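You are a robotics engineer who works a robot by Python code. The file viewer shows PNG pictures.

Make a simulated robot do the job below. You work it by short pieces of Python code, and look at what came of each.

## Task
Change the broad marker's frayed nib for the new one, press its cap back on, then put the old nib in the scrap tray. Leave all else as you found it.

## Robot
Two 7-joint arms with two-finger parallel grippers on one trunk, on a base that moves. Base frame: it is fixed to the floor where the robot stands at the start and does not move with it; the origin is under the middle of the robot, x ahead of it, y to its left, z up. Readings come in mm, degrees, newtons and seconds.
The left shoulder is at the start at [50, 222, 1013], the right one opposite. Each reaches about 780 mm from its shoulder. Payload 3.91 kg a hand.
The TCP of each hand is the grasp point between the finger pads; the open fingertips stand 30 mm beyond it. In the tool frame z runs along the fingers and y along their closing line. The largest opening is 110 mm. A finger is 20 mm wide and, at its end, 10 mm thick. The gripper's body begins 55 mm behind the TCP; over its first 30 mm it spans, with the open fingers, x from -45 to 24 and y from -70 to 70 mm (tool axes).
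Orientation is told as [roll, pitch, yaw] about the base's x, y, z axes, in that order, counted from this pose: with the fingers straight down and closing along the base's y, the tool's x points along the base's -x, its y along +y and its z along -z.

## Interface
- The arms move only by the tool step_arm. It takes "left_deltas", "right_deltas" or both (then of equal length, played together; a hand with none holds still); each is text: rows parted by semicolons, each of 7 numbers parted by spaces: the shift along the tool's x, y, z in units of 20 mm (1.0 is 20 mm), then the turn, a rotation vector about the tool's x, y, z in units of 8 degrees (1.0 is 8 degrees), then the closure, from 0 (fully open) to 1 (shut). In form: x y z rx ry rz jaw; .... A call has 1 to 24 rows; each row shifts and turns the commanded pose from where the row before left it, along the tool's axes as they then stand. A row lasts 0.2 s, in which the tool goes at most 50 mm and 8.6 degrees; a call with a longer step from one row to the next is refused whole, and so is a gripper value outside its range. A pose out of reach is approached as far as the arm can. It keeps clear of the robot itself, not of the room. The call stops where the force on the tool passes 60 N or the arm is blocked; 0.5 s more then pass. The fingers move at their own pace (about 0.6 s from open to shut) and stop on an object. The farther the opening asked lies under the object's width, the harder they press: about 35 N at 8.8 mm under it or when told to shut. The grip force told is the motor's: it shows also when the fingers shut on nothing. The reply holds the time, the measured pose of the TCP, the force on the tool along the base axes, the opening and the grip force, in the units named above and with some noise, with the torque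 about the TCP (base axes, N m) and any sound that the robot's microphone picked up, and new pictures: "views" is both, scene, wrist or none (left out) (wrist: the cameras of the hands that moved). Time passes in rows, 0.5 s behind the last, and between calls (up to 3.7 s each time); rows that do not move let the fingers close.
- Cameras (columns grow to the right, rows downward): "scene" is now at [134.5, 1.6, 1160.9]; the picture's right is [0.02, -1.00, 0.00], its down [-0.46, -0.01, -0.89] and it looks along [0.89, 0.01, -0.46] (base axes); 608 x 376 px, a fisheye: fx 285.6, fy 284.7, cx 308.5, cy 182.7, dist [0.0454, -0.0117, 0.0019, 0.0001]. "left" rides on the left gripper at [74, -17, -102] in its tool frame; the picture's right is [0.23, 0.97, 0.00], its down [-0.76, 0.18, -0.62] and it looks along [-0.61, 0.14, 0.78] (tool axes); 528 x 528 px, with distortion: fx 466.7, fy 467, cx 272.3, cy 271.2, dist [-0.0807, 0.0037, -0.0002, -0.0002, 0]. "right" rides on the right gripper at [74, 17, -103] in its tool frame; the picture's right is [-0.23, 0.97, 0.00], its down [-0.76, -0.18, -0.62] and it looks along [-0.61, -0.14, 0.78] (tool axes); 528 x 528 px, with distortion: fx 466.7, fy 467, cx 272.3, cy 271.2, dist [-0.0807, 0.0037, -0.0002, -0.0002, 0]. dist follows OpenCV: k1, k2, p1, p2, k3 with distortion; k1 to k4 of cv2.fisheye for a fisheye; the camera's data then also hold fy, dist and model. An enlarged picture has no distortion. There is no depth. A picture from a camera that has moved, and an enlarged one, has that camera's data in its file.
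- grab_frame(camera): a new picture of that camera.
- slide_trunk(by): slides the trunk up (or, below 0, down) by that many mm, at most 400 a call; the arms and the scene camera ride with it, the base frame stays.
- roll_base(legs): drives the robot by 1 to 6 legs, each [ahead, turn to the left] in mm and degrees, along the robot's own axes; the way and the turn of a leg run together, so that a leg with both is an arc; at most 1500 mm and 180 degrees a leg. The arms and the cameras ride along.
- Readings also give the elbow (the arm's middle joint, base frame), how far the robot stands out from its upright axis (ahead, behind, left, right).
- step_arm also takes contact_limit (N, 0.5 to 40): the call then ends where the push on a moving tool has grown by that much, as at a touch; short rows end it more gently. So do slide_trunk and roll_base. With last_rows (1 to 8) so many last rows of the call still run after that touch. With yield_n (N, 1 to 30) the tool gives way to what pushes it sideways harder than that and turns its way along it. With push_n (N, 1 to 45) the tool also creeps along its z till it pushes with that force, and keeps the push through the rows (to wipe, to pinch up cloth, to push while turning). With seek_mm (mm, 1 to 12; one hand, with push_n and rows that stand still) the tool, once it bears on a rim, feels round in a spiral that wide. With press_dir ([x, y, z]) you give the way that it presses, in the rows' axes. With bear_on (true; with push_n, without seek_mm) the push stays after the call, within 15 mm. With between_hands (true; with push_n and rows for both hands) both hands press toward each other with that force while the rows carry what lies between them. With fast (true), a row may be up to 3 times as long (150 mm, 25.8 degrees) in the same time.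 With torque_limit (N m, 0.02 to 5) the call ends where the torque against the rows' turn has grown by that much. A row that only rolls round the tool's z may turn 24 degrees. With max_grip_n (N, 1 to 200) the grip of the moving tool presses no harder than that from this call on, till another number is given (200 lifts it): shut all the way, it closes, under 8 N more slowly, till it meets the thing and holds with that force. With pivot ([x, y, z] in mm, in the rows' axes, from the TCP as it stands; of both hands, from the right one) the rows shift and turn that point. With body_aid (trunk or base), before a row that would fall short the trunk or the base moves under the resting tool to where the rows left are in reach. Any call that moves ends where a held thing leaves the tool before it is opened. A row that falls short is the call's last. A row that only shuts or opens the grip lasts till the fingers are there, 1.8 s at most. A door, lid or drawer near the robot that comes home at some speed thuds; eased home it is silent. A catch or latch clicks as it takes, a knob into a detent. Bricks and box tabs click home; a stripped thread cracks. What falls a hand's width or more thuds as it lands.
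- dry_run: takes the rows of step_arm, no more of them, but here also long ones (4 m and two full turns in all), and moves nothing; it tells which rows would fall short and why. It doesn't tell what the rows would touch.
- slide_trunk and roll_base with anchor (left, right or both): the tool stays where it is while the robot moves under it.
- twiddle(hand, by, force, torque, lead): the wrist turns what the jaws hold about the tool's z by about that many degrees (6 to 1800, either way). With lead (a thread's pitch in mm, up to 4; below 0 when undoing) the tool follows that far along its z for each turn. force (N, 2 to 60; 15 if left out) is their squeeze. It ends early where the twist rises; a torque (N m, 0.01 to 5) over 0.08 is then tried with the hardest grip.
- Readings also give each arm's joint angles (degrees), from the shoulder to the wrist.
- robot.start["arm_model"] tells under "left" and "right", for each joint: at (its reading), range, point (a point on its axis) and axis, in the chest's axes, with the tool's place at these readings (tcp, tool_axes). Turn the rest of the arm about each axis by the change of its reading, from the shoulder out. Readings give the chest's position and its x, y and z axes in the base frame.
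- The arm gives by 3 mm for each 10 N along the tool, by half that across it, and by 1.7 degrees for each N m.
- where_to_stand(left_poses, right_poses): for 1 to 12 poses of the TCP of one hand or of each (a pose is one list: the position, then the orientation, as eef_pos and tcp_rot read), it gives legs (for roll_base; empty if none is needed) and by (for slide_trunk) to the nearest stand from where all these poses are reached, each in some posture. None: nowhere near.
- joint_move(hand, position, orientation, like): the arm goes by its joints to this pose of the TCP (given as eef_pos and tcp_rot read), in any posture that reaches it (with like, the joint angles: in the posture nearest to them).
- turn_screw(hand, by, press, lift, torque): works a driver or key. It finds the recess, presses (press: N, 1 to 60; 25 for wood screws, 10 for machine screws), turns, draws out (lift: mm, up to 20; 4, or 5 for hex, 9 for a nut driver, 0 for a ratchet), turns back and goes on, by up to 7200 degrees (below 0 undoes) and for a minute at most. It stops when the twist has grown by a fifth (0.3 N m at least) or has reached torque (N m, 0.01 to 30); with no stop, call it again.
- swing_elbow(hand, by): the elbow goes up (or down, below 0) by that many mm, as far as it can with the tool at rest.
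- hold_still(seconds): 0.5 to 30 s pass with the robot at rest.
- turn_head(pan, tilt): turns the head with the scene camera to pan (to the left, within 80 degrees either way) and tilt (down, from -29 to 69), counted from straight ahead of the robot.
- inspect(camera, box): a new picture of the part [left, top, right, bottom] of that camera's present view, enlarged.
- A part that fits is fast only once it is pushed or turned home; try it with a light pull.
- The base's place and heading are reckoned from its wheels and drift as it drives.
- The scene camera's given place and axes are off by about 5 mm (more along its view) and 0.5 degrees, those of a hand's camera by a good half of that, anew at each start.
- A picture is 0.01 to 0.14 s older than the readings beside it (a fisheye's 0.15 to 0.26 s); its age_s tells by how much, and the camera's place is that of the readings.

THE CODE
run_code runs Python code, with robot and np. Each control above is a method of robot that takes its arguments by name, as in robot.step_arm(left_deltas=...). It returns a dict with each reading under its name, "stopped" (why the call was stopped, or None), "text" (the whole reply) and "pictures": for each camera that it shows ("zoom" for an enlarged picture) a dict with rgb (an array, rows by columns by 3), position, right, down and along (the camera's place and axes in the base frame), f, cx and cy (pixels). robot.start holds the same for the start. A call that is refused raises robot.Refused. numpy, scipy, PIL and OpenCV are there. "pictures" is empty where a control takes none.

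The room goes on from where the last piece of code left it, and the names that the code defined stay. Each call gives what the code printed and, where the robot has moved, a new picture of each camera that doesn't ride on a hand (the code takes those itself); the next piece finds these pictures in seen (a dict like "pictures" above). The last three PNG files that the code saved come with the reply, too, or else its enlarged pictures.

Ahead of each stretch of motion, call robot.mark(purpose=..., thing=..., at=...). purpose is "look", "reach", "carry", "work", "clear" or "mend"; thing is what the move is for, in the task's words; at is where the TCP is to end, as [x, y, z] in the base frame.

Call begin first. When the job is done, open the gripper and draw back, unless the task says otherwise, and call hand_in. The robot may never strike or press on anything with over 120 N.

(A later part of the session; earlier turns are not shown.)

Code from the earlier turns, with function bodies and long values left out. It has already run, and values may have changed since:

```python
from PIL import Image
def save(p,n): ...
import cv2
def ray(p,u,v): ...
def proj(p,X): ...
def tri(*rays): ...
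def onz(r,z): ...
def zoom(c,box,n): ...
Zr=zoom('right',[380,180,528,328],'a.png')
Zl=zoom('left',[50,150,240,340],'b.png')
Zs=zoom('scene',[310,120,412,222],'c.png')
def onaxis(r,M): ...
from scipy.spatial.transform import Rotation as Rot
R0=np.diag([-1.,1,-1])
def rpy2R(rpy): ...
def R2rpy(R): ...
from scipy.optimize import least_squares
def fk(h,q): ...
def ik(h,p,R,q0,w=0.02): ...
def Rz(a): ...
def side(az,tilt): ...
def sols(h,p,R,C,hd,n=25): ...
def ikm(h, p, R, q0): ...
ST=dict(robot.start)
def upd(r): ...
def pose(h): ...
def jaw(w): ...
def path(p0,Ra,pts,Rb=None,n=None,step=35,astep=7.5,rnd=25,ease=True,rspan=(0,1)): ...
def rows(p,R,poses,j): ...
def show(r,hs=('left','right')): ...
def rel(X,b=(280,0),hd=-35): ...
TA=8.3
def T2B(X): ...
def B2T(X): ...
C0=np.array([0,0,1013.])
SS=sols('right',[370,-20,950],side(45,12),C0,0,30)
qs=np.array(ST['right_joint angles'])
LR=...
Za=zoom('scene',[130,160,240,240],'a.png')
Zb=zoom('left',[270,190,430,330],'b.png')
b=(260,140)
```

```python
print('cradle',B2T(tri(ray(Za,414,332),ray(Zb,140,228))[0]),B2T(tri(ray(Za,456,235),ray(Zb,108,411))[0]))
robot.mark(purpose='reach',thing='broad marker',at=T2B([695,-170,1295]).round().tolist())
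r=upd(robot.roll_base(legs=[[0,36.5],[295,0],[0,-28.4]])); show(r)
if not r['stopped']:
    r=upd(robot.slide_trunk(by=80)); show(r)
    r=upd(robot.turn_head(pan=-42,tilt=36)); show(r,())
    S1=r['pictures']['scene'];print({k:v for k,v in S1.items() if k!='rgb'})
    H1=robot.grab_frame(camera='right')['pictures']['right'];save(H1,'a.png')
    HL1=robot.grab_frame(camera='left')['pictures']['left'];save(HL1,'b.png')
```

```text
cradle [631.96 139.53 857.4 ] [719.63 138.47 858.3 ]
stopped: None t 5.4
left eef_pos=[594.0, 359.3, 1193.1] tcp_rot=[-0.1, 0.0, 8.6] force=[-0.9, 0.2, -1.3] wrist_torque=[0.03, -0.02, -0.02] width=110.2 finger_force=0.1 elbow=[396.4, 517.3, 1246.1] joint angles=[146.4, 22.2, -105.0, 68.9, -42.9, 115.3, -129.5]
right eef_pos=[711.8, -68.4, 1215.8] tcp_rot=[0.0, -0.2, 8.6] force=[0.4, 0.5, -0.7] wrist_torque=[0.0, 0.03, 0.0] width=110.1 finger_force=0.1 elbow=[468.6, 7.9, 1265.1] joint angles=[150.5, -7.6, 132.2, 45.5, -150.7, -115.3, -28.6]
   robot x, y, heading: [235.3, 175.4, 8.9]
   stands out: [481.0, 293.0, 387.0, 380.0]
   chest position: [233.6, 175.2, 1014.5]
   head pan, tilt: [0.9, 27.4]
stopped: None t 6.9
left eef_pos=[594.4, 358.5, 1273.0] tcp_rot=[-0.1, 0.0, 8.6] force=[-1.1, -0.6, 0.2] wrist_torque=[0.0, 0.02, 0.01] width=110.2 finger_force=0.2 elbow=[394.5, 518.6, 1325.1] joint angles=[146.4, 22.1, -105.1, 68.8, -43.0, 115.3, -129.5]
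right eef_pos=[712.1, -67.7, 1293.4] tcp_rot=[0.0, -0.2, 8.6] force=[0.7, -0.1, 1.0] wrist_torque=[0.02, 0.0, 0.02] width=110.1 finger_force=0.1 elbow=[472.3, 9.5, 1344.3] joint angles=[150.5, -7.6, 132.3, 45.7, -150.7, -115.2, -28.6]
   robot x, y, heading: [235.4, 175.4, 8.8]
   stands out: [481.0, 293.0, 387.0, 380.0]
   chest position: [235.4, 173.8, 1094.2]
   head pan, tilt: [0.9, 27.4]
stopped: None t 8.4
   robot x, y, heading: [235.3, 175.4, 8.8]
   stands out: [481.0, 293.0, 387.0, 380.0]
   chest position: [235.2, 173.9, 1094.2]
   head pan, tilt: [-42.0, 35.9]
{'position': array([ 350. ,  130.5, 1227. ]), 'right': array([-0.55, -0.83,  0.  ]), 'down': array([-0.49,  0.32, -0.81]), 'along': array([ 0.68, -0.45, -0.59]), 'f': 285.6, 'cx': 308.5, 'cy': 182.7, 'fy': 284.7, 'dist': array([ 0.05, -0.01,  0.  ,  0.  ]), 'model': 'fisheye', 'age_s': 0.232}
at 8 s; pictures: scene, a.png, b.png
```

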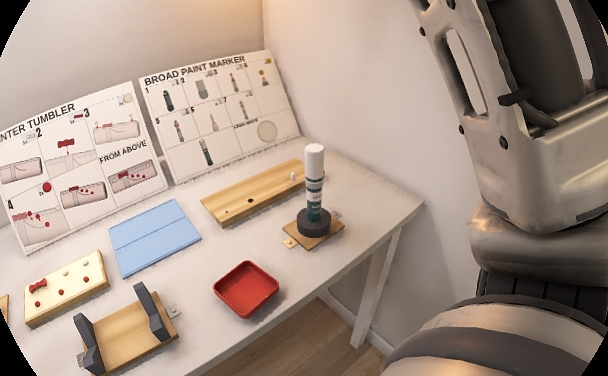

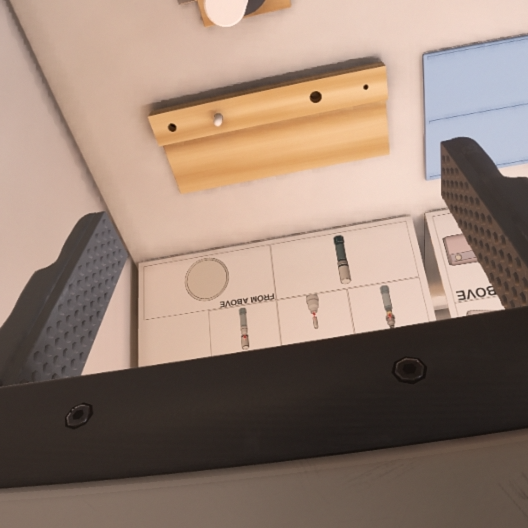

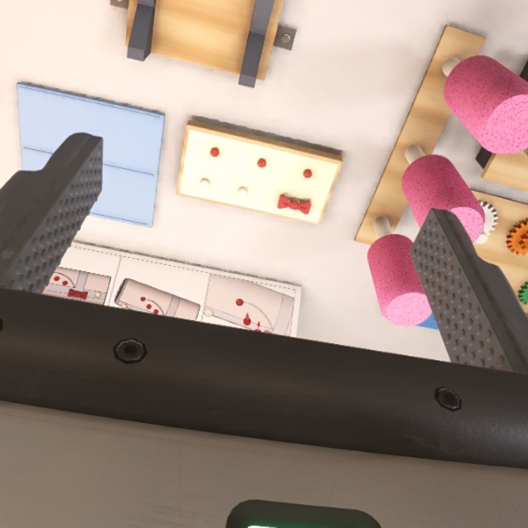

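```python
Z1=zoom('scene',[255,135,370,250],'a.png'); Z2=zoom('right',[140,0,290,150],'b.png'); Z3=zoom('right',[145,75,245,175],'c.png')
```

```text
at 8 s; pictures: a.png, b.png, c.png
```

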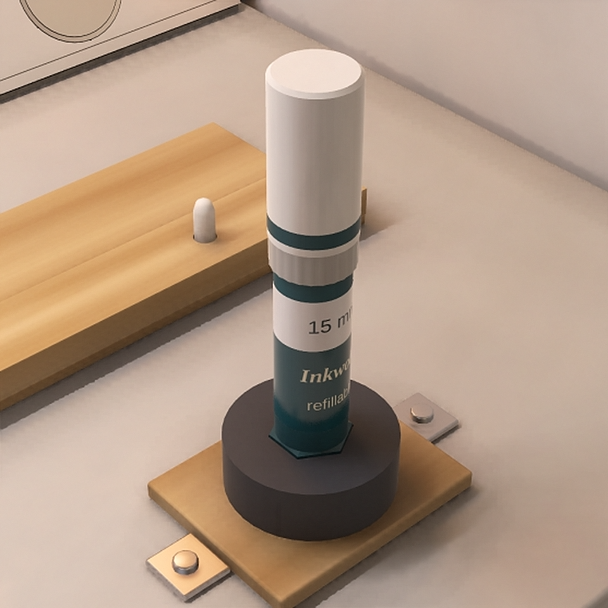

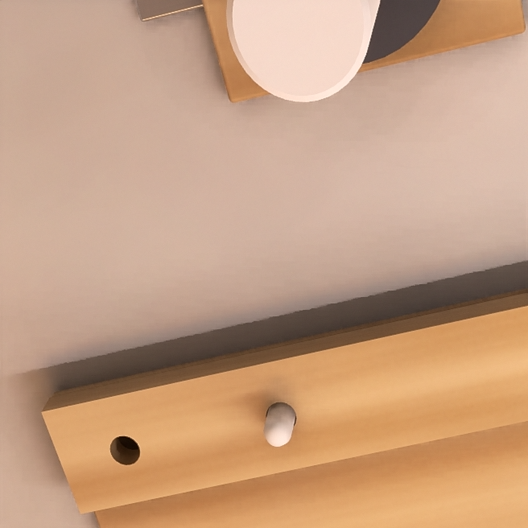

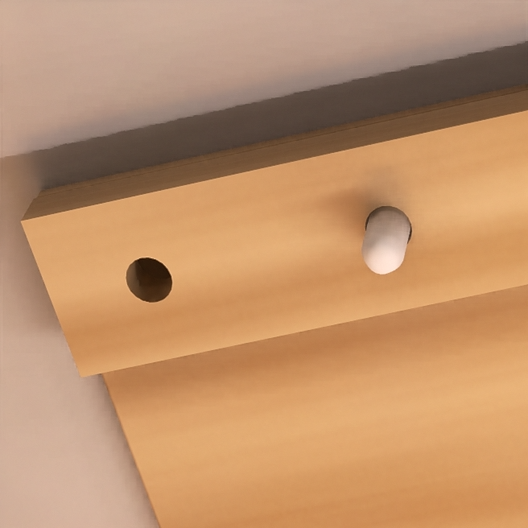

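```python
print('captop',tri(ray(Z1,314,71),ray(Z2,300,25)))
print('nib hole',tri(ray(Z1,204.5,237),ray(Z3,388.5,228)))
print('nib top',tri(ray(Z1,203.5,201),ray(Z3,382,258)))
print('plate far R?',tri(ray(Z1,148,483),ray(Z2,526,30)))
for z in (828,831,834): print(z,'spare',onz(ray(Z3,149,280),z),'mid',onz(ray(H1,316,97),z),onz(ray(S1,250,200),z))
print('screws',onz(ray(Z1,186,560),818),onz(ray(Z1,422,409),818),'sock',onz(ray(Z1,311,432),844.7))
M=tri(ray(Z1,314,71),ray(Z2,300,25))[0][:2]
for n,uv in dict(capL=(266.5,150),capR=(362.5,150),bL=(273,350),bR=(352,350),capbot=(314,229),colbot=(313,259),sock=(311,432)).items(): print(n,onaxis(ray(Z1,*uv),M))
print('nib w',onz(ray(Z3,362,250),845),onz(ray(Z3,404,256),845))
```

```text
captop (array([ 690. , -104.6,  998.3]), [1.5, 1.5])
nib hole (array([ 838.4, -147. ,  828.6]), [1.3, 1.3])
nib top (array([ 837.9, -146.7,  849.4]), [1.5, 1.5])
plate far R? (array([721.5, -50. , 818.5]), [2.0, 2.0])
828 spare [ 847.6 -206.7  828. ] mid [823.7 -24.3 828. ] [826.  -28.2 828. ]
831 spare [ 846.5 -206.   831. ] mid [822.7 -24.5 831. ] [822.4 -27.  831. ]
834 spare [ 845.3 -205.2  834. ] mid [821.7 -24.7 834. ] [818.8 -25.8 834. ]
screws [678.3 -44.1 818. ] [ 695.7 -167.3  818. ] sock [ 686.1 -104.7  844.7]
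capL [697.5 -92.9 968.7]
capR [ 679.2 -118.9  969.3]
bL [696.5 -94.5 882.5]
bR [ 679.9 -118.1  883.3]
capbot [ 688.7 -106.5  936.6]
colbot [ 688.8 -106.3  923.8]
sock [ 688.7 -106.5  841.8]
nib w [ 838.1 -150.6  845. ] [ 840.3 -140.9  845. ]
at 8 s; pictures: none, as the robot has not moved
```

```python
M=np.array([688.8,-105.3])
RLh=side(-78,15); RR=rpy2R([0,0,45])
GL=np.r_[M,893]-RLh[:,2]*8
pl,Rl=pose('left');pr,Rr=pose('right')
PL=path(pl,Rl,[GL-RLh[:,2]*95+[0,0,15],GL-RLh[:,2]*45],RLh,n=22,rspan=(0,.88),rnd=40)
PR=path(pr,Rr,[np.r_[M,1055]],RR,n=22)
a=rows(pl,Rl,PL,np.linspace(0,jaw(56),22));b=rows(pr,Rr,PR,np.linspace(0,jaw(54),22))
d=robot.dry_run(left_deltas=a,right_deltas=b)['text'];print(d)
if d.startswith('every'):
    robot.mark(purpose='reach',thing='marker barrel and its cap',at=GL.round().tolist())
    r=upd(robot.step_arm(left_deltas=a,right_deltas=b));show(r)
    H2=robot.grab_frame(camera='right')['pictures']['right'];save(H2,'a.png')
    HL2=robot.grab_frame(camera='left')['pictures']['left'];save(HL2,'b.png')
    Z4=zoom('scene',[225,90,385,250],'c.png')
```

```text
right hand would fall short: row 8, 9, 10, 11, 12, 13, 14, 15, 16, 17, 18, 19, 20, 21, 22 (row 8: the arm would meet the robot's body; short by 6.0 mm and 1.0 degrees; another posture of the arm reaches the last pose; with body_aid the robot looks for a place from which the rows are in reach)
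at 8 s; pictures: scene
```

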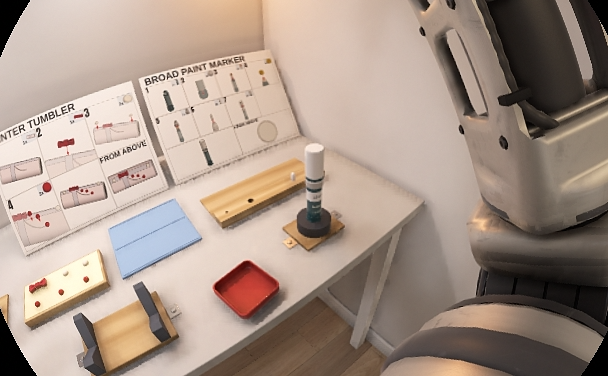

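```python
def dr(pts,R=None,h='right'):
    p,R0_=pose(h)
    return robot.dry_run(**{h+'_deltas':rows(p,R0_,[(np.array(x,float),RR if R is None else R) for x in pts],0.5)})['text']
print('only right',robot.dry_run(right_deltas=b)['text'])
for z in (1250,1200,1155,1060,980): print(z,dr([np.r_[M,z]]))
print(dr([np.r_[M,1155],np.r_[M,1060],np.r_[M,980]]))
for off in ([60,-60],[100,-30],[30,-100]):
    print(off,dr([np.r_[M+off,1200],np.r_[M+off,1060],np.r_[M,1060],np.r_[M,980]]))
    PP=path(pr,Rr,[np.r_[M+off,1200],np.r_[M+off,1080],np.r_[M,1060],np.r_[M,980]],RR,n=24)
    print('   fine',robot.dry_run(right_deltas=rows(pr,Rr,PP,.5))['text'])
```

```text
only right right hand would fall short: row 8, 9, 10, 11, 12, 13, 14, 15, 16, 17, 18, 19, 20, 21, 22 (row 8: the arm would meet the robot's body; short by 6.0 mm and 1.0 degrees; another posture of the arm reaches the last pose; with body_aid the robot looks for a place from which the rows are in reach)
1250 right hand would fall short: row 1 (row 1: the arm would meet the robot's body; short by 6.0 mm and 3.0 degrees; another posture of the arm reaches the last pose; with body_aid the robot looks for a place from which the rows are in reach)
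1200 right hand would fall short: row 1 (row 1: the arm would meet the robot's body; short by 60.0 mm and 21.0 degrees; another posture of the arm reaches the last pose; with body_aid the robot looks for a place from which the rows are in reach)
1155 right hand would fall short: row 1 (row 1: the arm would meet the robot's body; short by 97.0 mm and 24.0 degrees; another posture of the arm reaches the last pose; with body_aid the robot looks for a place from which the rows are in reach)
1060 right hand would fall short: row 1 (row 1: the arm would meet the robot's body; short by 187.0 mm and 29.0 degrees; another posture of the arm reaches the last pose; with body_aid the robot looks for a place from which the rows are in reach)
980 right hand would fall short: row 1 (row 1: the arm would meet the robot's body; short by 271.0 mm and 31.0 degrees; another posture of the arm reaches the last pose; with body_aid the robot looks for a place from which the rows are in reach)
right hand would fall short: row 1, 2, 3 (row 1: the arm would meet the robot's body; short by 97.0 mm and 24.0 degrees; another posture of the arm reaches the last pose; with body_aid the robot looks for a place from which the rows are in reach)
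[60, -60] every row is in reach
   fine every row is in reach
[100, -30] every row is in reach
   fine every row is in reach
[30, -100] every row is in reach
   fine every row is in reach
at 8 s; pictures: scene
```

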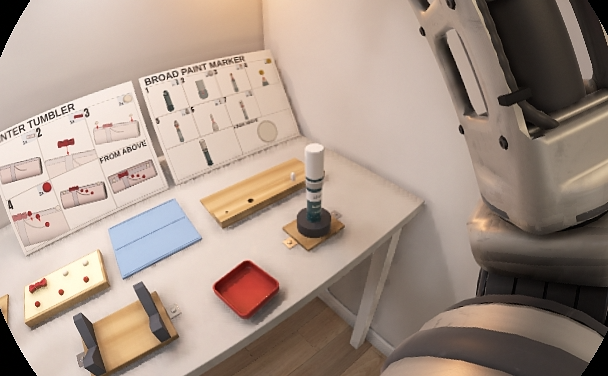

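```python
PP=path(pr,Rr,[np.r_[M,1055]],Rr,n=22);print('no yaw',robot.dry_run(right_deltas=rows(pr,Rr,PP,.5))['text'][:150])
PP=path(pr,Rr,[np.r_[M,1055]],RR,n=22,rspan=(.5,1));print('late yaw',robot.dry_run(right_deltas=rows(pr,Rr,PP,.5))['text'][:150])
for off in ([10,-10],[20,-20],[30,-30],[45,-45]):
    PP=path(pr,Rr,[np.r_[M+off,1180],np.r_[M,1055]],RR,n=22,rnd=60)
    print(off,robot.dry_run(right_deltas=rows(pr,Rr,PP,.5))['text'][:150])
off=[60,-60]
seq=[np.r_[M+off,1200],np.r_[M+off,1060],np.r_[M,1055],np.r_[M,980]]+[np.r_[M,z] for z in range(1000,1240,20)]
print(dr(seq))
```

```text
no yaw right hand would fall short: row 5, 8, 9, 10, 11, 12, 13, 14, 15, 16, 17, 18, 19, 20, 21, 22 (row 5: the arm would meet the robot's body; short by 8.0
late yaw right hand would fall short: row 5, 8, 9, 10, 11, 12, 13, 14, 15, 16, 17, 18, 19, 20, 21, 22 (row 5: the arm would meet the robot's body; short by 8.0
[10, -10] right hand would fall short: row 16, 17, 18, 19, 20, 21, 22 (row 16: the arm would meet the robot's body; short by 11.0 mm and 2.0 degrees; another po
[20, -20] every row is in reach
[30, -30] every row is in reach
[45, -45] every row is in reach
right hand would fall short: row 9, 10, 11, 12, 13, 14, 15, 16 (row 9: the arm would meet the robot's body; short by 15.0 mm and 0.0 degrees; another posture of the arm reaches the last pose; with body_aid the robot looks for a place from which the rows are in reach)
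at 8 s; pictures: scene
```

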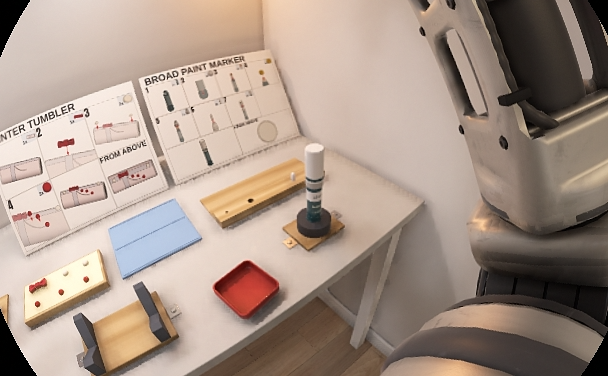

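```python
robot.mark(purpose='reach',thing='marker barrel and its cap',at=GL.round().tolist())
r=upd(robot.turn_head(pan=-12,tilt=36))
pl,Rl=pose('left');pr,Rr=pose('right')
print(dr(seq))
PL=path(pl,Rl,[GL-RLh[:,2]*95+[0,0,15],GL-RLh[:,2]*45],RLh,n=22,rspan=(0,.88),rnd=40)
PR=path(pr,Rr,[np.r_[M+[20,0],1180],np.r_[M,1055]],RR,n=22,rnd=60)
a=rows(pl,Rl,PL,np.linspace(0,jaw(56),22));b=rows(pr,Rr,PR,np.linspace(0,jaw(54),22))
d=robot.dry_run(left_deltas=a,right_deltas=b)['text'];print(d)
if d.startswith('every'):
    r=upd(robot.step_arm(left_deltas=a,right_deltas=b));show(r)
    H2=robot.grab_frame(camera='right')['pictures']['right'];save(H2,'a.png')
    HL2=robot.grab_frame(camera='left')['pictures']['left'];save(HL2,'b.png')
```

```text
every row is in reach
every row is in reach
stopped: None t 14.6
left eef_pos=[678.1, -55.4, 905.0] tcp_rot=[0.2, 75.3, 102.2] force=[0.0, 0.5, 0.0] wrist_torque=[-0.01, 0.01, 0.02] width=56.0 finger_force=0.1 elbow=[539.8, 387.7, 1025.9] joint angles=[77.5, -7.5, -102.6, 72.2, -19.6, 4.4, -80.2]
right eef_pos=[687.1, -104.2, 1055.8] tcp_rot=[-0.1, 0.2, 45.0] force=[0.3, -0.1, 0.3] wrist_torque=[0.01, 0.01, 0.01] width=53.9 finger_force=0.0 elbow=[471.5, 74.3, 1322.5] joint angles=[146.5, -19.3, 133.9, 100.5, -141.7, -71.0, -86.8]
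   left joints allow a turn about the tool's z of: [140.0, -330.0]
   right joints allow a turn about the tool's z of: [10.0, -90.0]
   robot x, y, heading: [235.3, 175.4, 8.8]
   stands out: [458.0, 293.0, 293.0, 403.0]
   chest position: [235.3, 174.0, 1094.4]
   head pan, tilt: [-11.9, 36.0]
at 15 s; pictures: scene, a.png, b.png
```

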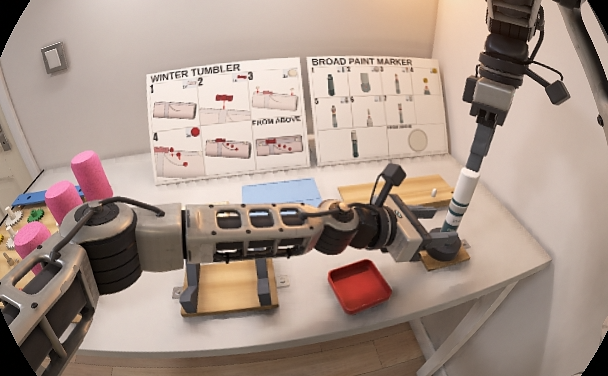

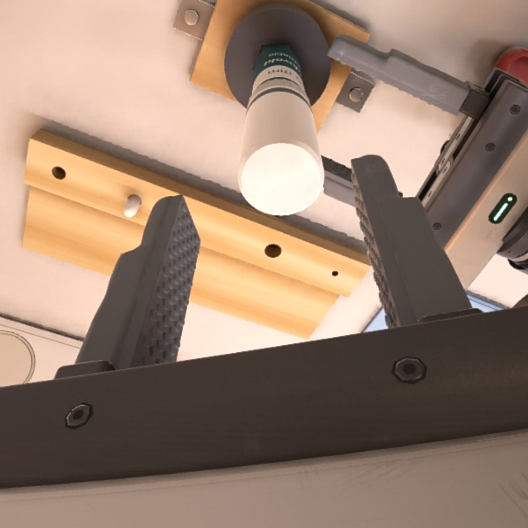

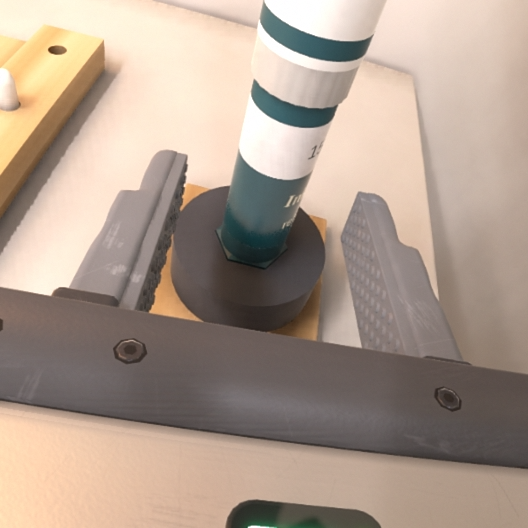

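```python
def draw(p,polys,n,col=(0,255,0)):
    im=np.ascontiguousarray(p['rgb']).copy()
    s=2;im=cv2.resize(im,None,fx=s,fy=s,interpolation=cv2.INTER_CUBIC)
    for P in polys:
        uv=np.array([proj(p,x) for x in P]);uv=(uv+.5)*s-.5
        cv2.polylines(im,[np.round(uv*16).astype(np.int32)],True,col,1,cv2.LINE_AA,4)
    Image.fromarray(im).save(n)
def circ(c,r): return [np.array(c)+r*np.array([np.cos(t),np.sin(t),0]) for t in np.linspace(0,2*np.pi,40,endpoint=False)]
def fing(h):
    p,R=pose(h);w=ST[h+'_width']/2
    return [[p+R@np.array([x,s*y,30]) for x,y in((-10,w),(10,w),(10,w+10),(-10,w+10))] for s in(1,-1)]
for i in range(3):
    g=robot.grab_frame(camera='right');print(g['pictures']['right']['position'],list(g.keys()))
ZR=zoom('right',[140,20,420,300],'a.png');ZL=zoom('left',[130,0,430,300],'b.png');ZS=zoom('scene',[415,125,535,265],'c.png')
cy=[circ([*M,997],16),circ([*M,936],16),circ([*M,842],34)]
draw(ZR,cy+fing('right'),'a.png');draw(ZL,cy+fing('left'),'b.png');draw(ZS,cy+fing('left')+fing('right'),'c.png')
```

```text
[ 623.7 -145.1 1160.3] ['stopped', 'text', 'taken', 'pictures']
[ 623.7 -145.1 1160.3] ['stopped', 'text', 'taken', 'pictures']
[ 623.7 -145.1 1160.3] ['stopped', 'text', 'taken', 'pictures']
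at 15 s; pictures: a.png, b.png, c.png
```

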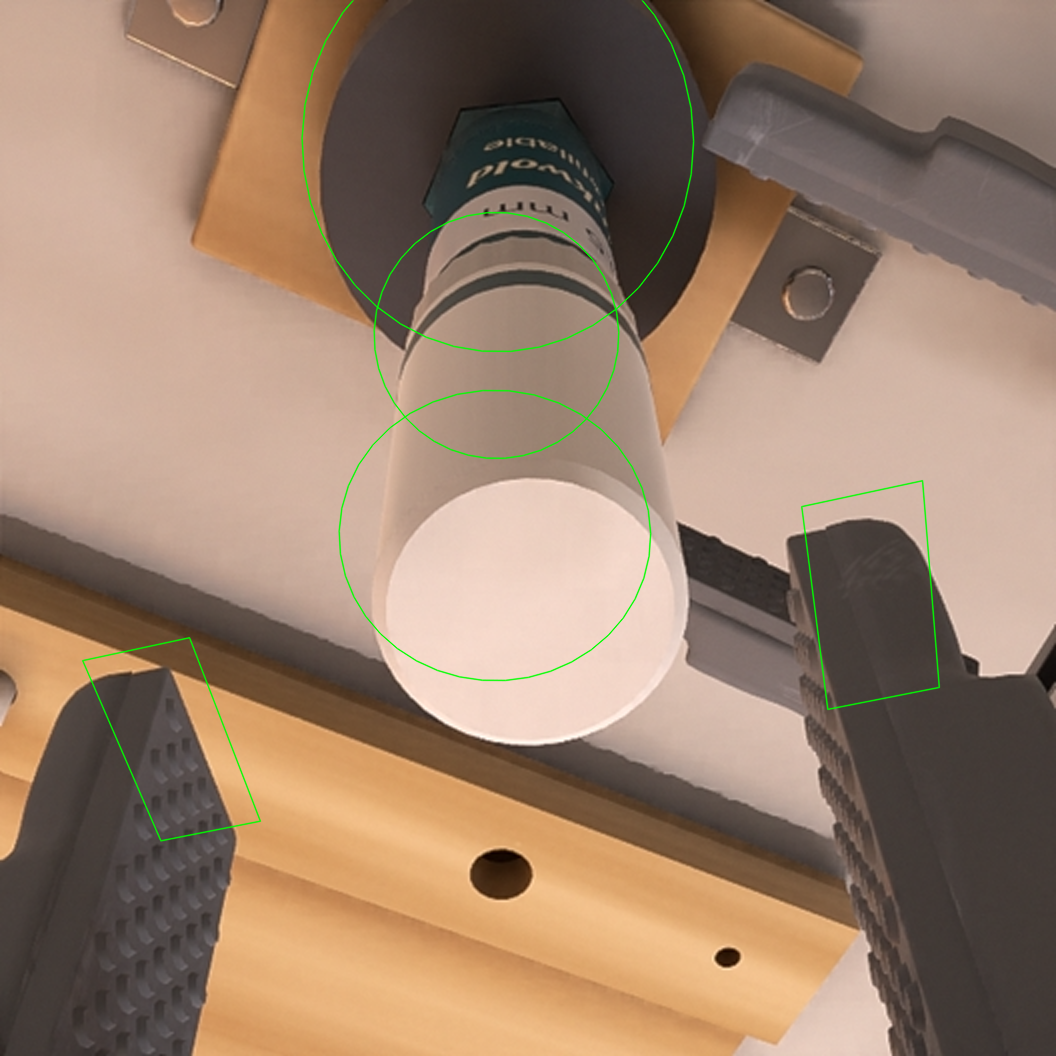

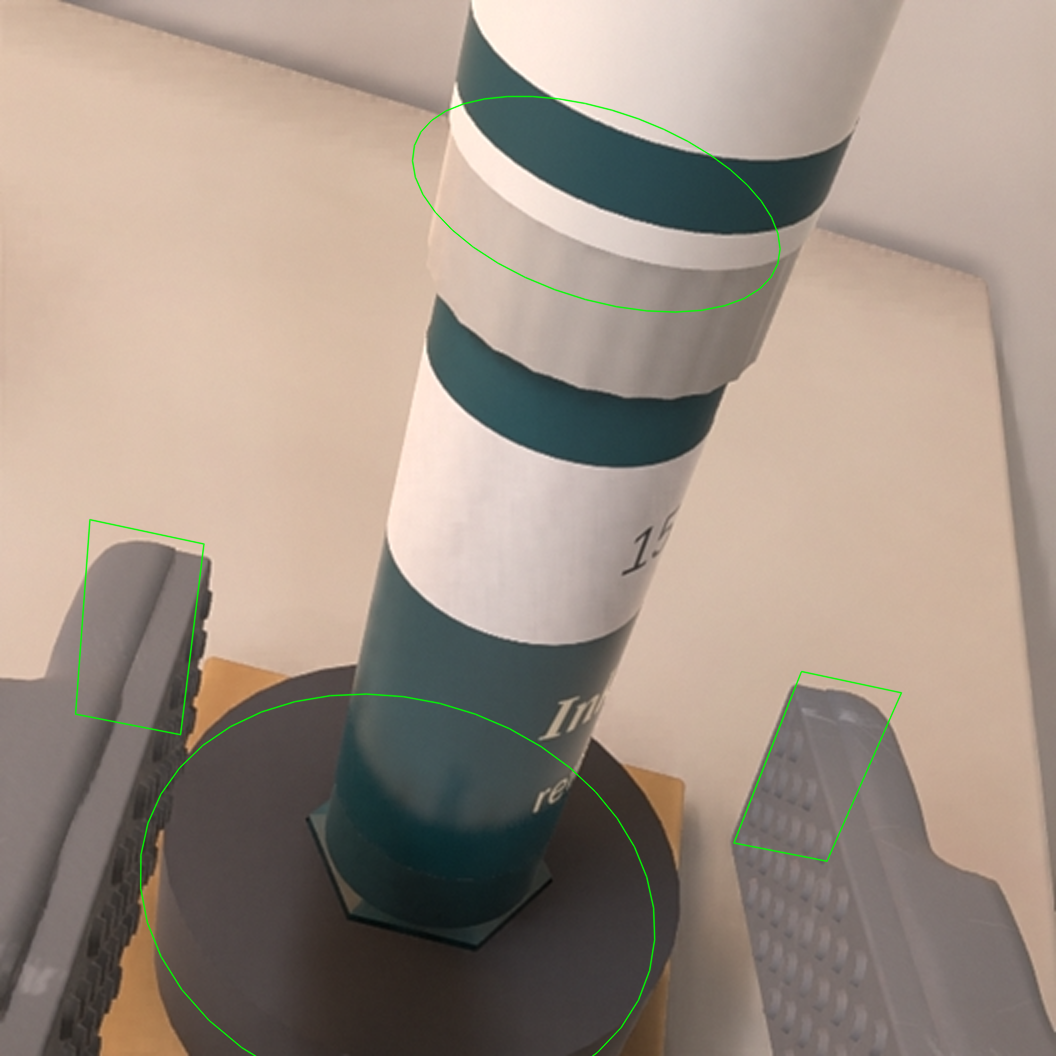

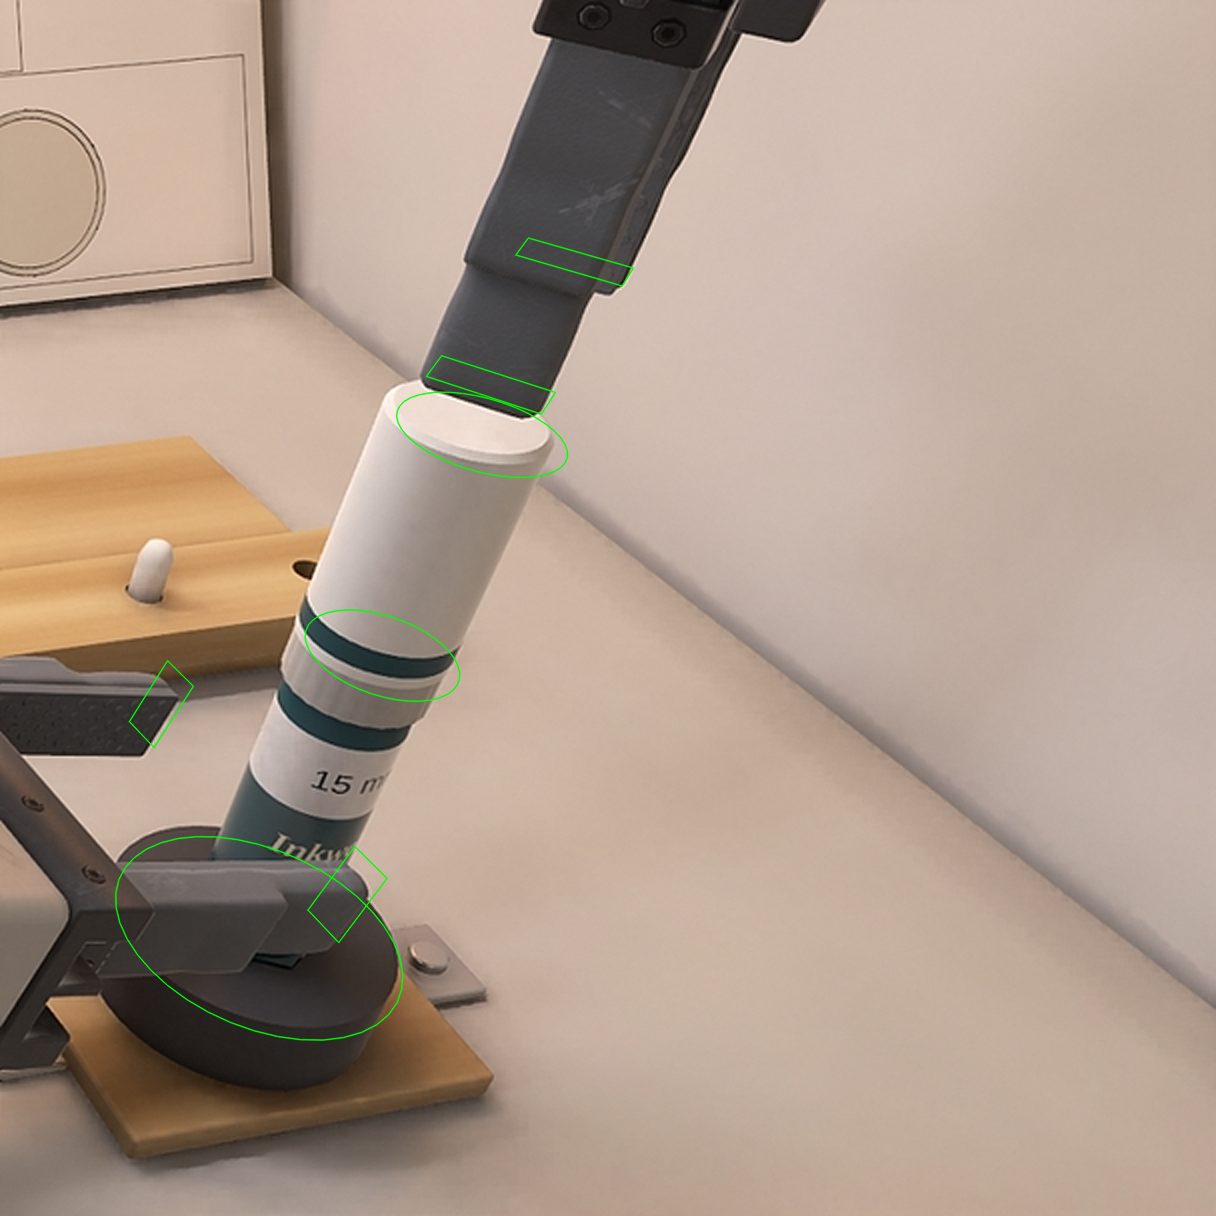

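```python
def camR(p): 
    return Rot.from_matrix(np.c_[p['right'],p['down'],p['along']]).as_matrix()
MT={}
for h,P in (('right',P0right),('left',P0left)):
    R=rpy2R(robot.start[h+'_tcp_rot']);p=np.array(robot.start[h+'_eef_pos'])
    MT[h]=(R.T@(P['position']-p),R.T@camR(P)); print(h,MT[h][0],np.array2string(MT[h][1].T,precision=4))
def tcp_of(h,P):
    R=camR(P)@MT[h][1].T; return P['position']-R@MT[h][0],R
for h,P in (('right',H1),('right',H2),('right',ZR),('left',HL1),('left',HL2),('left',ZL)):
    p,R=tcp_of(h,P);print(h,p,R2rpy(R))
print('cmd L',PL[-1][0],R2rpy(RLh))
ZR2=zoom('right',[10,110,170,270],'a.png');ZR3=zoom('right',[160,0,390,230],'b.png');ZL2=zoom('left',[0,10,130,140],'c.png')
```

```text
right [  73.17   17.27 -102.96] [[-0.2242  0.9745  0.0012]
 [-0.7635 -0.1749 -0.6216]
 [-0.6056 -0.1403  0.7833]]
left [  72.67  -17.13 -102.4 ] [[ 0.2282  0.9736  0.0008]
 [-0.761   0.1789 -0.6236]
 [-0.6073  0.1417  0.7818]]
right [ 711.57  -68.65 1295.76] [ 0.01 -0.09  8.4 ]
right [ 687.76 -105.7  1057.36] [-0.01 -0.01 44.88]
right [ 687.76 -105.7  1057.36] [-0.01 -0.01 44.88]
left [ 592.89  358.83 1272.43] [-0.08  0.04  8.49]
left [676.75 -55.66 905.7 ] [  0.13  75.21 101.94]
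left [676.75 -55.66 905.7 ] [  0.13  75.21 101.94]
cmd L [678.16 -55.22 906.72] [  0.  75. 102.]
at 15 s; pictures: a.png, b.png, c.png
```

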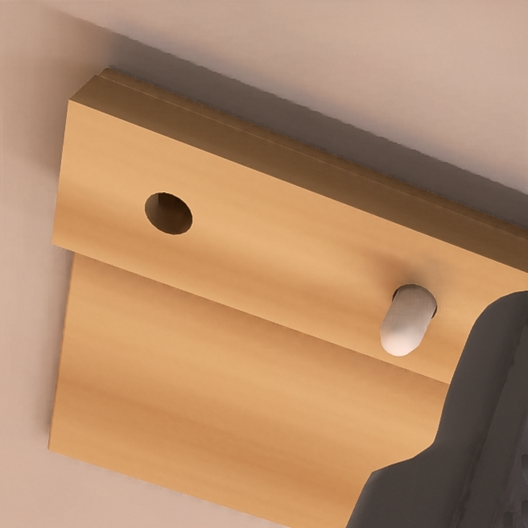

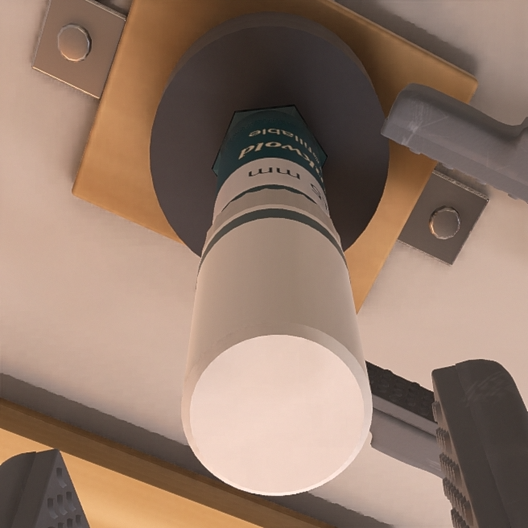

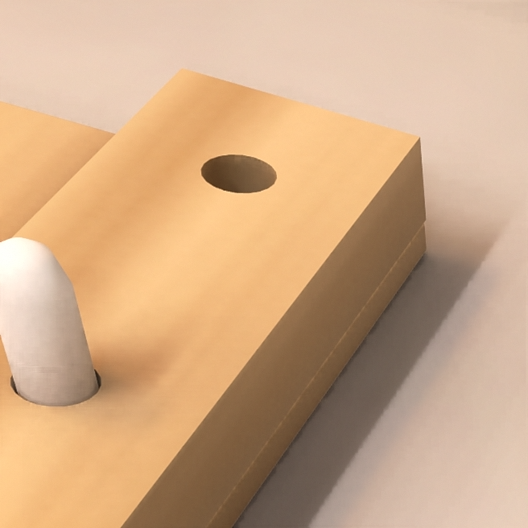

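```python
MT['right']=(np.array([73.6,17.3,-103.2]),R0.T@camR(P0right))
MT['left']=(np.array([73.6,-17.3,-102.4]),R0.T@camR(P0left))
def h2(u,v): return ((u+.5)/2-.5,(v+.5)/2-.5)
for P in (S1,Z1,ZS): P['cam']='scene'
for P in (H1,H2,Z2,Z3,ZR,ZR2,ZR3): P['cam']='right'
for P in (HL1,HL2,ZL,ZL2): P['cam']='left'
OBS=dict(spare=[(Z3,(149,280)),(ZR2,(168.5,213)),(ZL2,(239,173.5))],
 rc1=[(Z3,(21,221)),(ZR2,(69,100)),(ZL2,(419,138))],
 rc2=[(Z3,(82,376)),(ZR2,(52,243)),(ZL2,(182,69))],
 nibhole=[(Z1,(204.5,236)),(Z3,(388.5,228)),(ZR2,(414,306)),(ZL2,(56,382)),(ZS,h2(144,593))],
 captop=[(Z1,(314,70.5)),(Z2,(300,27)),(ZR,h2(530,610)),(ZS,h2(469,417))],
 sR=[(Z1,(422,409)),(ZR3,(72,43)),(ZS,h2(429,954))],sL=[(Z1,(186,560)),(ZR3,(444,223))],
 p1=[(Z2,(232,102)),(ZR3,(72,193)),(ZL,h2(208,657))],p2=[(Z1,(471,472)),(ZL,h2(683,779)),(ZS,h2(493,1076))],
 p3=[(ZR3,(476,79)),(ZS,h2(136,1145))],
 x1=[(ZL,h2(477,949)),(ZR,h2(615,182)),(Z1,(299,458))],x2=[(ZL,h2(552,881)),(ZR,h2(560,98)),(Z1,(342,453))],
 mid=[(H1,(316,97)),(ZR,h2(501,873))])
# finger observations: picture, uv, hand, picture giving that hand's pose, sx, y
FO=[(ZR,h2(167,668),'right',ZR,1,-27),(ZR,h2(236,838),'right',ZR,-1,-27),(ZR,h2(788,538),'right',ZR,1,27),
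 (H1,(104,211),'right',H1,1,-55),(H1,(128,255),'right',H1,-1,-55),(H1,(441,141),'right',H1,1,55),
 (ZL,h2(210,559),'left',ZL,1,-28),(ZL,h2(793,686),'left',ZL,1,28),(ZL,h2(732,843),'left',ZL,-1,28),
 (HL1,(103,139),'left',HL1,1,-55),(HL1,(431,209),'left',HL1,1,55),(HL1,(411,247),'left',HL1,-1,55),
 (ZR,h2(706,147),'left',ZL,1,28),(ZS,h2(178,697),'left',ZL,1,-28),(ZS,h2(143,755),'left',ZL,-1,-28)]
CE={c:np.zeros(6) for c in('scene','left','right')}
def cor(P,c=None,E=None):
    e=(CE if E is None else E)[c or P['cam']];R=camR(P);Q=dict(P)
    Q['position']=P['position']+R@e[:3];R=R@Rot.from_rotvec(np.radians(e[3:])).as_matrix()
    Q['right'],Q['down'],Q['along']=R.T;return Q
def ba():
    global CE,PT
    names=list(OBS);x0=np.r_[np.zeros(18),9.5,0,30,np.concatenate([tri(*[ray(P,*uv) for P,uv in OBS[n]])[0] for n in names])]
    def res(P,uv,X,E,s0):
        o,d=ray(cor(P,E=E),*uv);return np.cross(X-o,d)/(s0+0.0006*np.linalg.norm(X-o))
    def f(x):
        E=dict(scene=x[:6],left=x[6:12],right=x[12:18]);out=[x[:18]/np.array([3,3,5,.35,.35,.35]+[1.7,1.7,2.5,.2,.2,.2]*2),(x[18:21]-[9.5,0,30])/[1,.5,.4]]
        for i,n in enumerate(names):
            for P,uv in OBS[n]: out.append(res(P,uv,x[21+3*i:24+3*i],E,.2))
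        for P,uv,h,Ph,sx,y in FO:
            p,R=tcp_of(h,Ph);out.append(res(P,uv,p+R@[sx*x[18],y+np.sign(y)*x[19],x[20]],E,.1 if P is Ph else .3))
        return np.concatenate(out)
    s=least_squares(f,x0,loss='soft_l1',diff_step=None,x_scale=1.0,jac='3-point');x=s.x
    CE=dict(scene=x[:6],left=x[6:12],right=x[12:18]);PT={n:x[21+3*i:24+3*i] for i,n in enumerate(names)}
    print(CE,x[18:21],'rms',np.sqrt(np.mean(s.fun**2)))
    for n in names: print(n,PT[n],tri(*[ray(cor(P),*uv) for P,uv in OBS[n]])[1])
ba()
print(tcp_of('right',ZR)[0],tcp_of('left',ZL)[0])
M=PT['captop'][:2];zt=PT['captop'][2]
cy=[circ([*M,zt-1.5],16),circ([*M,zt-60],16),circ([*M,PT['x1'][2]],34)]
draw(cor(ZR),cy,'a.png');draw(cor(ZL),cy,'b.png')
```

```text
{'scene': array([ -1.78,  -0.59, -11.25,   0.52,  -0.09,   0.15]), 'left': array([ 3.06,  1.68, -8.67,  0.13, -0.51,  0.  ]), 'right': array([-0.78, -1.03, -4.18,  0.05,  0.37, -0.05])} [ 9.62  1.03 30.03] rms 1.02567065221609
spare [ 839.48 -200.15  844.23] [0.2, 0.3, 0.1]
rc1 [ 823.39 -227.32  843.87] [0.4, 0.6, 0.2]
rc2 [ 862.12 -221.6   844.48] [0.3, 0.3, 0.1]
nibhole [ 831.51 -141.06  844.13] [0.1, 0.5, 0.9, 0.3, 0.3]
captop [ 686.75 -101.85 1007.62] [0.3, 0.6, 0.4, 0.4]
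sR [ 694.83 -163.17  826.88] [0.3, 0.5, 0.4]
sL [678.01 -39.93 825.9 ] [0.1, 0.1]
p1 [ 731.57 -144.5   829.48] [0.7, 0.6, 0.1]
p2 [ 653.74 -156.17  828.14] [0.2, 0.3, 0.2]
p3 [640.3  -58.13 826.38] [0.0, 0.0]
x1 [675.62 -88.49 854.01] [0.2, 0.5, 0.3]
x2 [ 669.52 -103.64  853.54] [0.2, 0.7, 0.5]
mid [816.68 -22.31 841.36] [0.4, 0.4]
[ 687.76 -105.56 1056.86] [676.41 -55.5  904.83]
at 15 s; pictures: a.png, b.png
```

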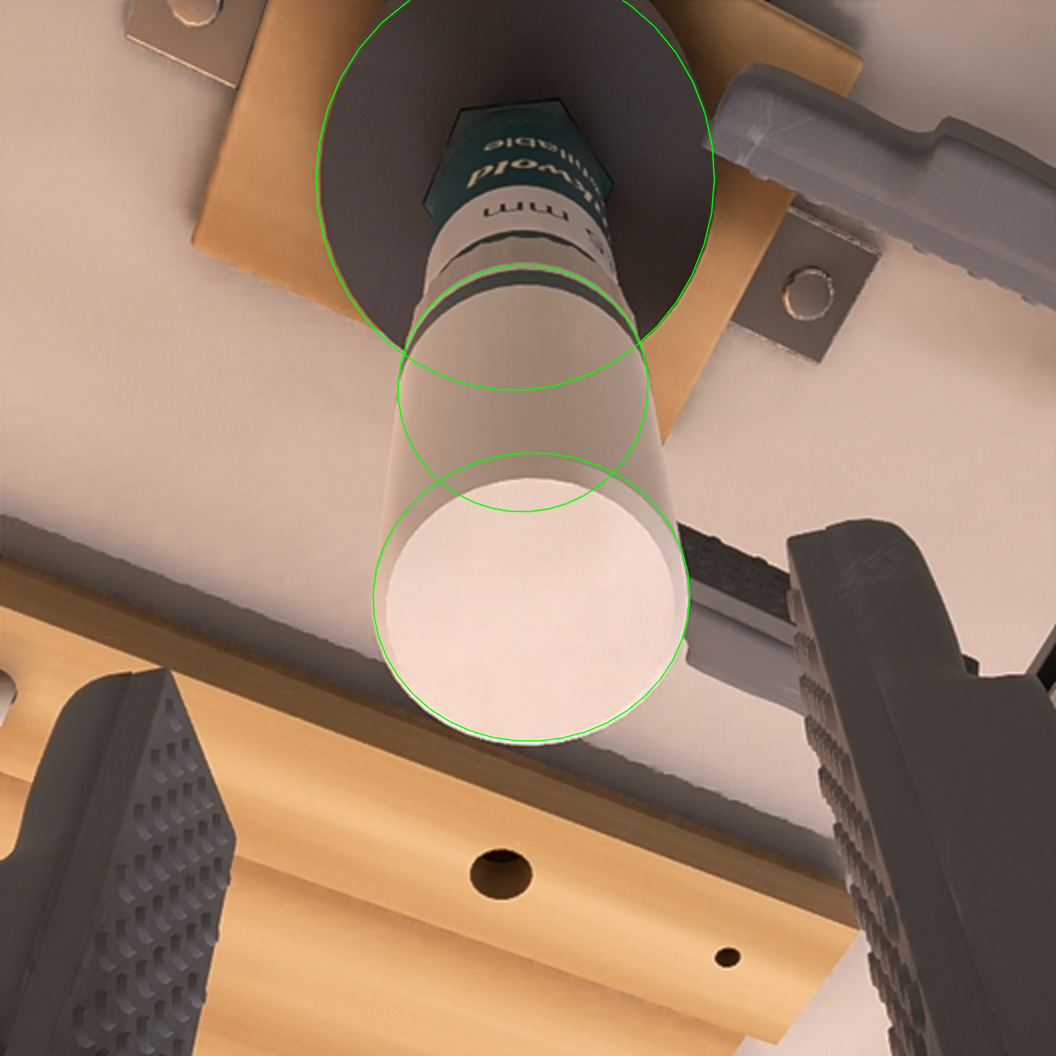

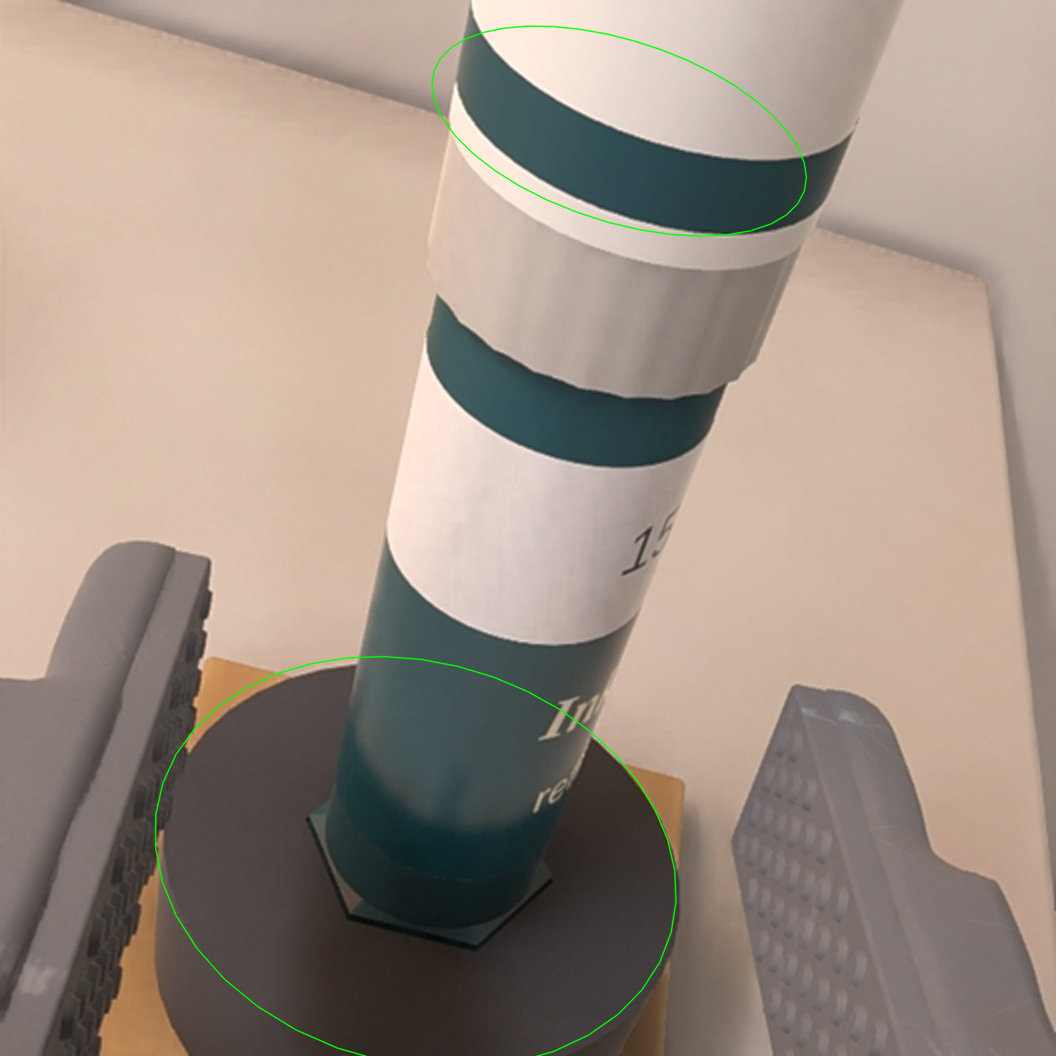

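```python
for P in (Zs,):P['cam']='scene'
Zr['cam']='right';Zl['cam']='left'
for P in (Zs,Zr,Zl):P['pre']=True
for k,Ps in dict(s0=[Zs],r0=[Zr],l0=[Zl],s1=[S1,Z1],s2=[ZS],r1=[H1,Z2,Z3],r2=[H2,ZR,ZR2,ZR3],l1=[HL1],l2=[HL2,ZL,ZL2]).items():
    for P in Ps:P['pid']=k
OBS['sR']+= [(Zr,(188,119)),(Zs,(419,485))];OBS['sL']+=[(Zl,(108,250)),(Zs,(120,506))]
OBS['spare']+=[(Zr,(107,456)),(Zs,(436,303))];OBS['rc1']+=[(Zr,(38,437)),(Zs,(502,318))]
OBS['captop']+=[(Zs,(310,56))];OBS['mid']+=[(Zs,(68.5,323))];OBS['p1']+=[(Zr,(240,197))];OBS['p2']+=[(Zs,(426,538))];OBS['p3']+=[(Zs,(170,556))]
OBS['p4']=[(Zl,(94,318)),(Zs,(131,452)),(Z1,(148,483))]
LEV=[['spare','rc1','rc2','nibhole','mid'],['sR','sL'],['p1','p2','p3','p4'],['x1','x2']]
# silhouettes of cap (0) and barrel (1)
SIL=[(Z1,(266.5,150),0),(Z1,(362.5,150),0),(Z1,(273.5,350),1),(Z1,(352,350),1),
 (ZL,h2(471,0),0),(ZL,h2(900,0),0),(ZL,h2(405,450),1),(ZL,h2(668,530),1),(ZL,h2(358,664),1),(ZL,h2(590,740),1),
 (ZR,h2(385,480),0),(ZR,h2(670,480),0),(ZS,h2(345,500),0),(ZS,h2(500,555),0),(ZS,h2(263,735),1),(ZS,h2(385,785),1)]
def ba2():
    global CE,PT,PE,AX
    names=list(OBS);pids=sorted({P['pid'] for n in names for P,_ in OBS[n]}|{f[3]['pid'] for f in FO})
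    n0=21+3+3+4;n1=n0+6*len(pids)
    x0=np.r_[np.zeros(21),9.5,0,30,0,0,0,0,0,16,14.4,np.zeros(6*len(pids)),np.concatenate([tri(*[ray(P,*uv) for P,uv in OBS[n]])[0] for n in names])]
    cache={}
    def loc(P,uv):
        k=(id(P),uv)
        if k not in cache: R=camR(P);d=R.T@ray(P,*uv)[1];cache[k]=(R,d/d[2])
        return cache[k]
    TC={id(f[3]):tcp_of(f[2],f[3]) for f in FO}
    def f(x):
        E=dict(scene=x[:7],left=x[7:14],right=x[14:21]);ER={c:Rot.from_rotvec(np.radians(e[3:6])).as_matrix() for c,e in E.items()}
        PE={k:x[n0+6*i:n0+6*i+6] for i,k in enumerate(pids)};PR_={k:Rot.from_rotvec(np.radians(e[3:])).as_matrix() for k,e in PE.items()}
        Rb=Rz(x[26])
        def rr(P,uv):
            R,d=loc(P,uv);e=E[P['cam']];R=PR_[P['pid']]@R
            o=P['position']+PE[P['pid']][:3]+R@e[:3];d=R@ER[P['cam']]@(d*[1,1,1+e[6]/100]);d=d/np.linalg.norm(d)
            if P.get('pre'): o=Rb@o+[x[24],x[25],0];d=Rb@d
            return o,d
        X={n:x[n1+3*i:n1+3*i+3] for i,n in enumerate(names)}
        out=[x[:21]/np.array([3,3,5,.35,.35,.35,.5]+[1.7,1.7,2.5,.2,.2,.2,.5]*2),(x[21:24]-[9.5,0,30])/[1,.7,.5],x[24:29]/[6,6,.6,1,1],x[n0:n1]/np.tile([.5,.5,.5,.08,.08,.08],len(pids))]
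        for i,n in enumerate(names):
            for P,uv in OBS[n]:
                o,d=rr(P,uv);L=np.linalg.norm(X[n]-o);out.append(np.cross(X[n]-o,d)/L/0.0009)
        for P,uv,h,Ph,sx,y in FO:
            p,R=TC[id(Ph)];Y=Ph['position']+PE[Ph['pid']][:3]+PR_[Ph['pid']]@(p+R@[sx*x[21],y+np.sign(y)*x[22],x[23]]-Ph['position'])
            o,d=rr(P,uv);out.append(np.cross(Y-o,d)/.45)
        ax=np.array([np.radians(x[27]),np.radians(x[28]),1])
        for P,uv,k in SIL:
            o,d=rr(P,uv);nn=np.cross(d,ax);nn/=np.linalg.norm(nn);out.append([(abs((X['captop']-o)@nn)-x[29+k])/.25])
        for g in LEV:
            z=np.array([X[n][2] for n in g]);out.append((z-z.mean())/.15)
        return np.concatenate(out)
    s=least_squares(f,x0,loss='soft_l1',max_nfev=40);x=s.x
    CE=dict(scene=x[:7],left=x[7:14],right=x[14:21]);PT={n:x[n1+3*i:n1+3*i+3] for i,n in enumerate(names)}
    PE={k:x[n0+6*i:n0+6*i+6] for i,k in enumerate(pids)};AX=np.array([np.radians(x[27]),np.radians(x[28]),1])
    print(CE,'\nfinger',x[21:24],'base',x[24:27],'tilt,r',x[27:31],'rms',np.sqrt(np.mean(s.fun**2)));print(PE)
    for n in names: print(n,PT[n])
def cor(P,c=None):
    e=CE[c or P['cam']];R=camR(P);Q=dict(P)
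    Q['position']=P['position']+R@e[:3];R=R@Rot.from_rotvec(np.radians(e[3:6])).as_matrix()
    Q['right'],Q['down'],Q['along']=R.T;Q['f']=P['f']*(1+e[6]/100)
    if 'fy' in P:Q['fy']=P['fy']*(1+e[6]/100)
    return Q
ba2()
def mk(z): return PT['captop']+AX*(z-PT['captop'][2])
zt=PT['captop'][2]
cy=[circ(mk(zt-1.5),16),circ(mk(zt-62),16),circ(mk(PT['x1'][2]),34)]
draw(cor(ZR),cy,'a.png');draw(cor(ZL),cy,'b.png')
```

```text
{'scene': array([-1.94, -1.27, -7.9 ,  0.27,  0.06,  0.15,  0.06]), 'left': array([ 1.33,  1.21, -7.39, -0.07,  0.07, -0.07, -0.13]), 'right': array([-0.13, -0.83, -3.27,  0.13,  0.11,  0.03,  0.02])} 
finger [ 9.41  0.77 29.94] base [-1.6  -1.67  0.03] tilt,r [ 0.35  0.19 15.91 14.03] rms 0.504915584629337
{'l0': array([-0.05, -0.  , -0.04,  0.  ,  0.02, -0.01]), 'l1': array([-0.,  0., -0., -0.,  0., -0.]), 'l2': array([0.5 , 0.85, 0.09, 0.03, 0.01, 0.03]), 'r0': array([ 0.  ,  0.04, -0.01,  0.01,  0.01,  0.01]), 'r1': array([-0.06, -0.15, -0.01, -0.02, -0.04,  0.07]), 'r2': array([-0.44, -0.4 , -0.08, -0.03,  0.17, -0.09]), 's0': array([ 0.04, -0.05, -0.01, -0.  , -0.  , -0.01]), 's1': array([ 0.17,  0.14,  0.04,  0.01, -0.03,  0.03]), 's2': array([-0.12, -0.1 ,  0.02, -0.01,  0.01, -0.03])}
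spare [ 840.4  -202.54  840.38]
rc1 [ 823.92 -229.72  840.36]
rc2 [ 863.21 -224.34  840.38]
nibhole [ 832.6  -142.97  840.39]
captop [ 686.52 -102.22 1006.08]
sR [ 694.16 -164.    825.1 ]
sL [677.45 -40.91 825.07]
p1 [ 731.68 -145.96  826.39]
p2 [ 653.35 -157.    826.39]
p3 [639.63 -58.58 826.33]
x1 [675.68 -89.18 851.79]
x2 [ 669.48 -104.19  851.75]
mid [816.32 -24.13 840.36]
p4 [718.61 -47.9  826.37]
at 15 s; pictures: a.png, b.png
```

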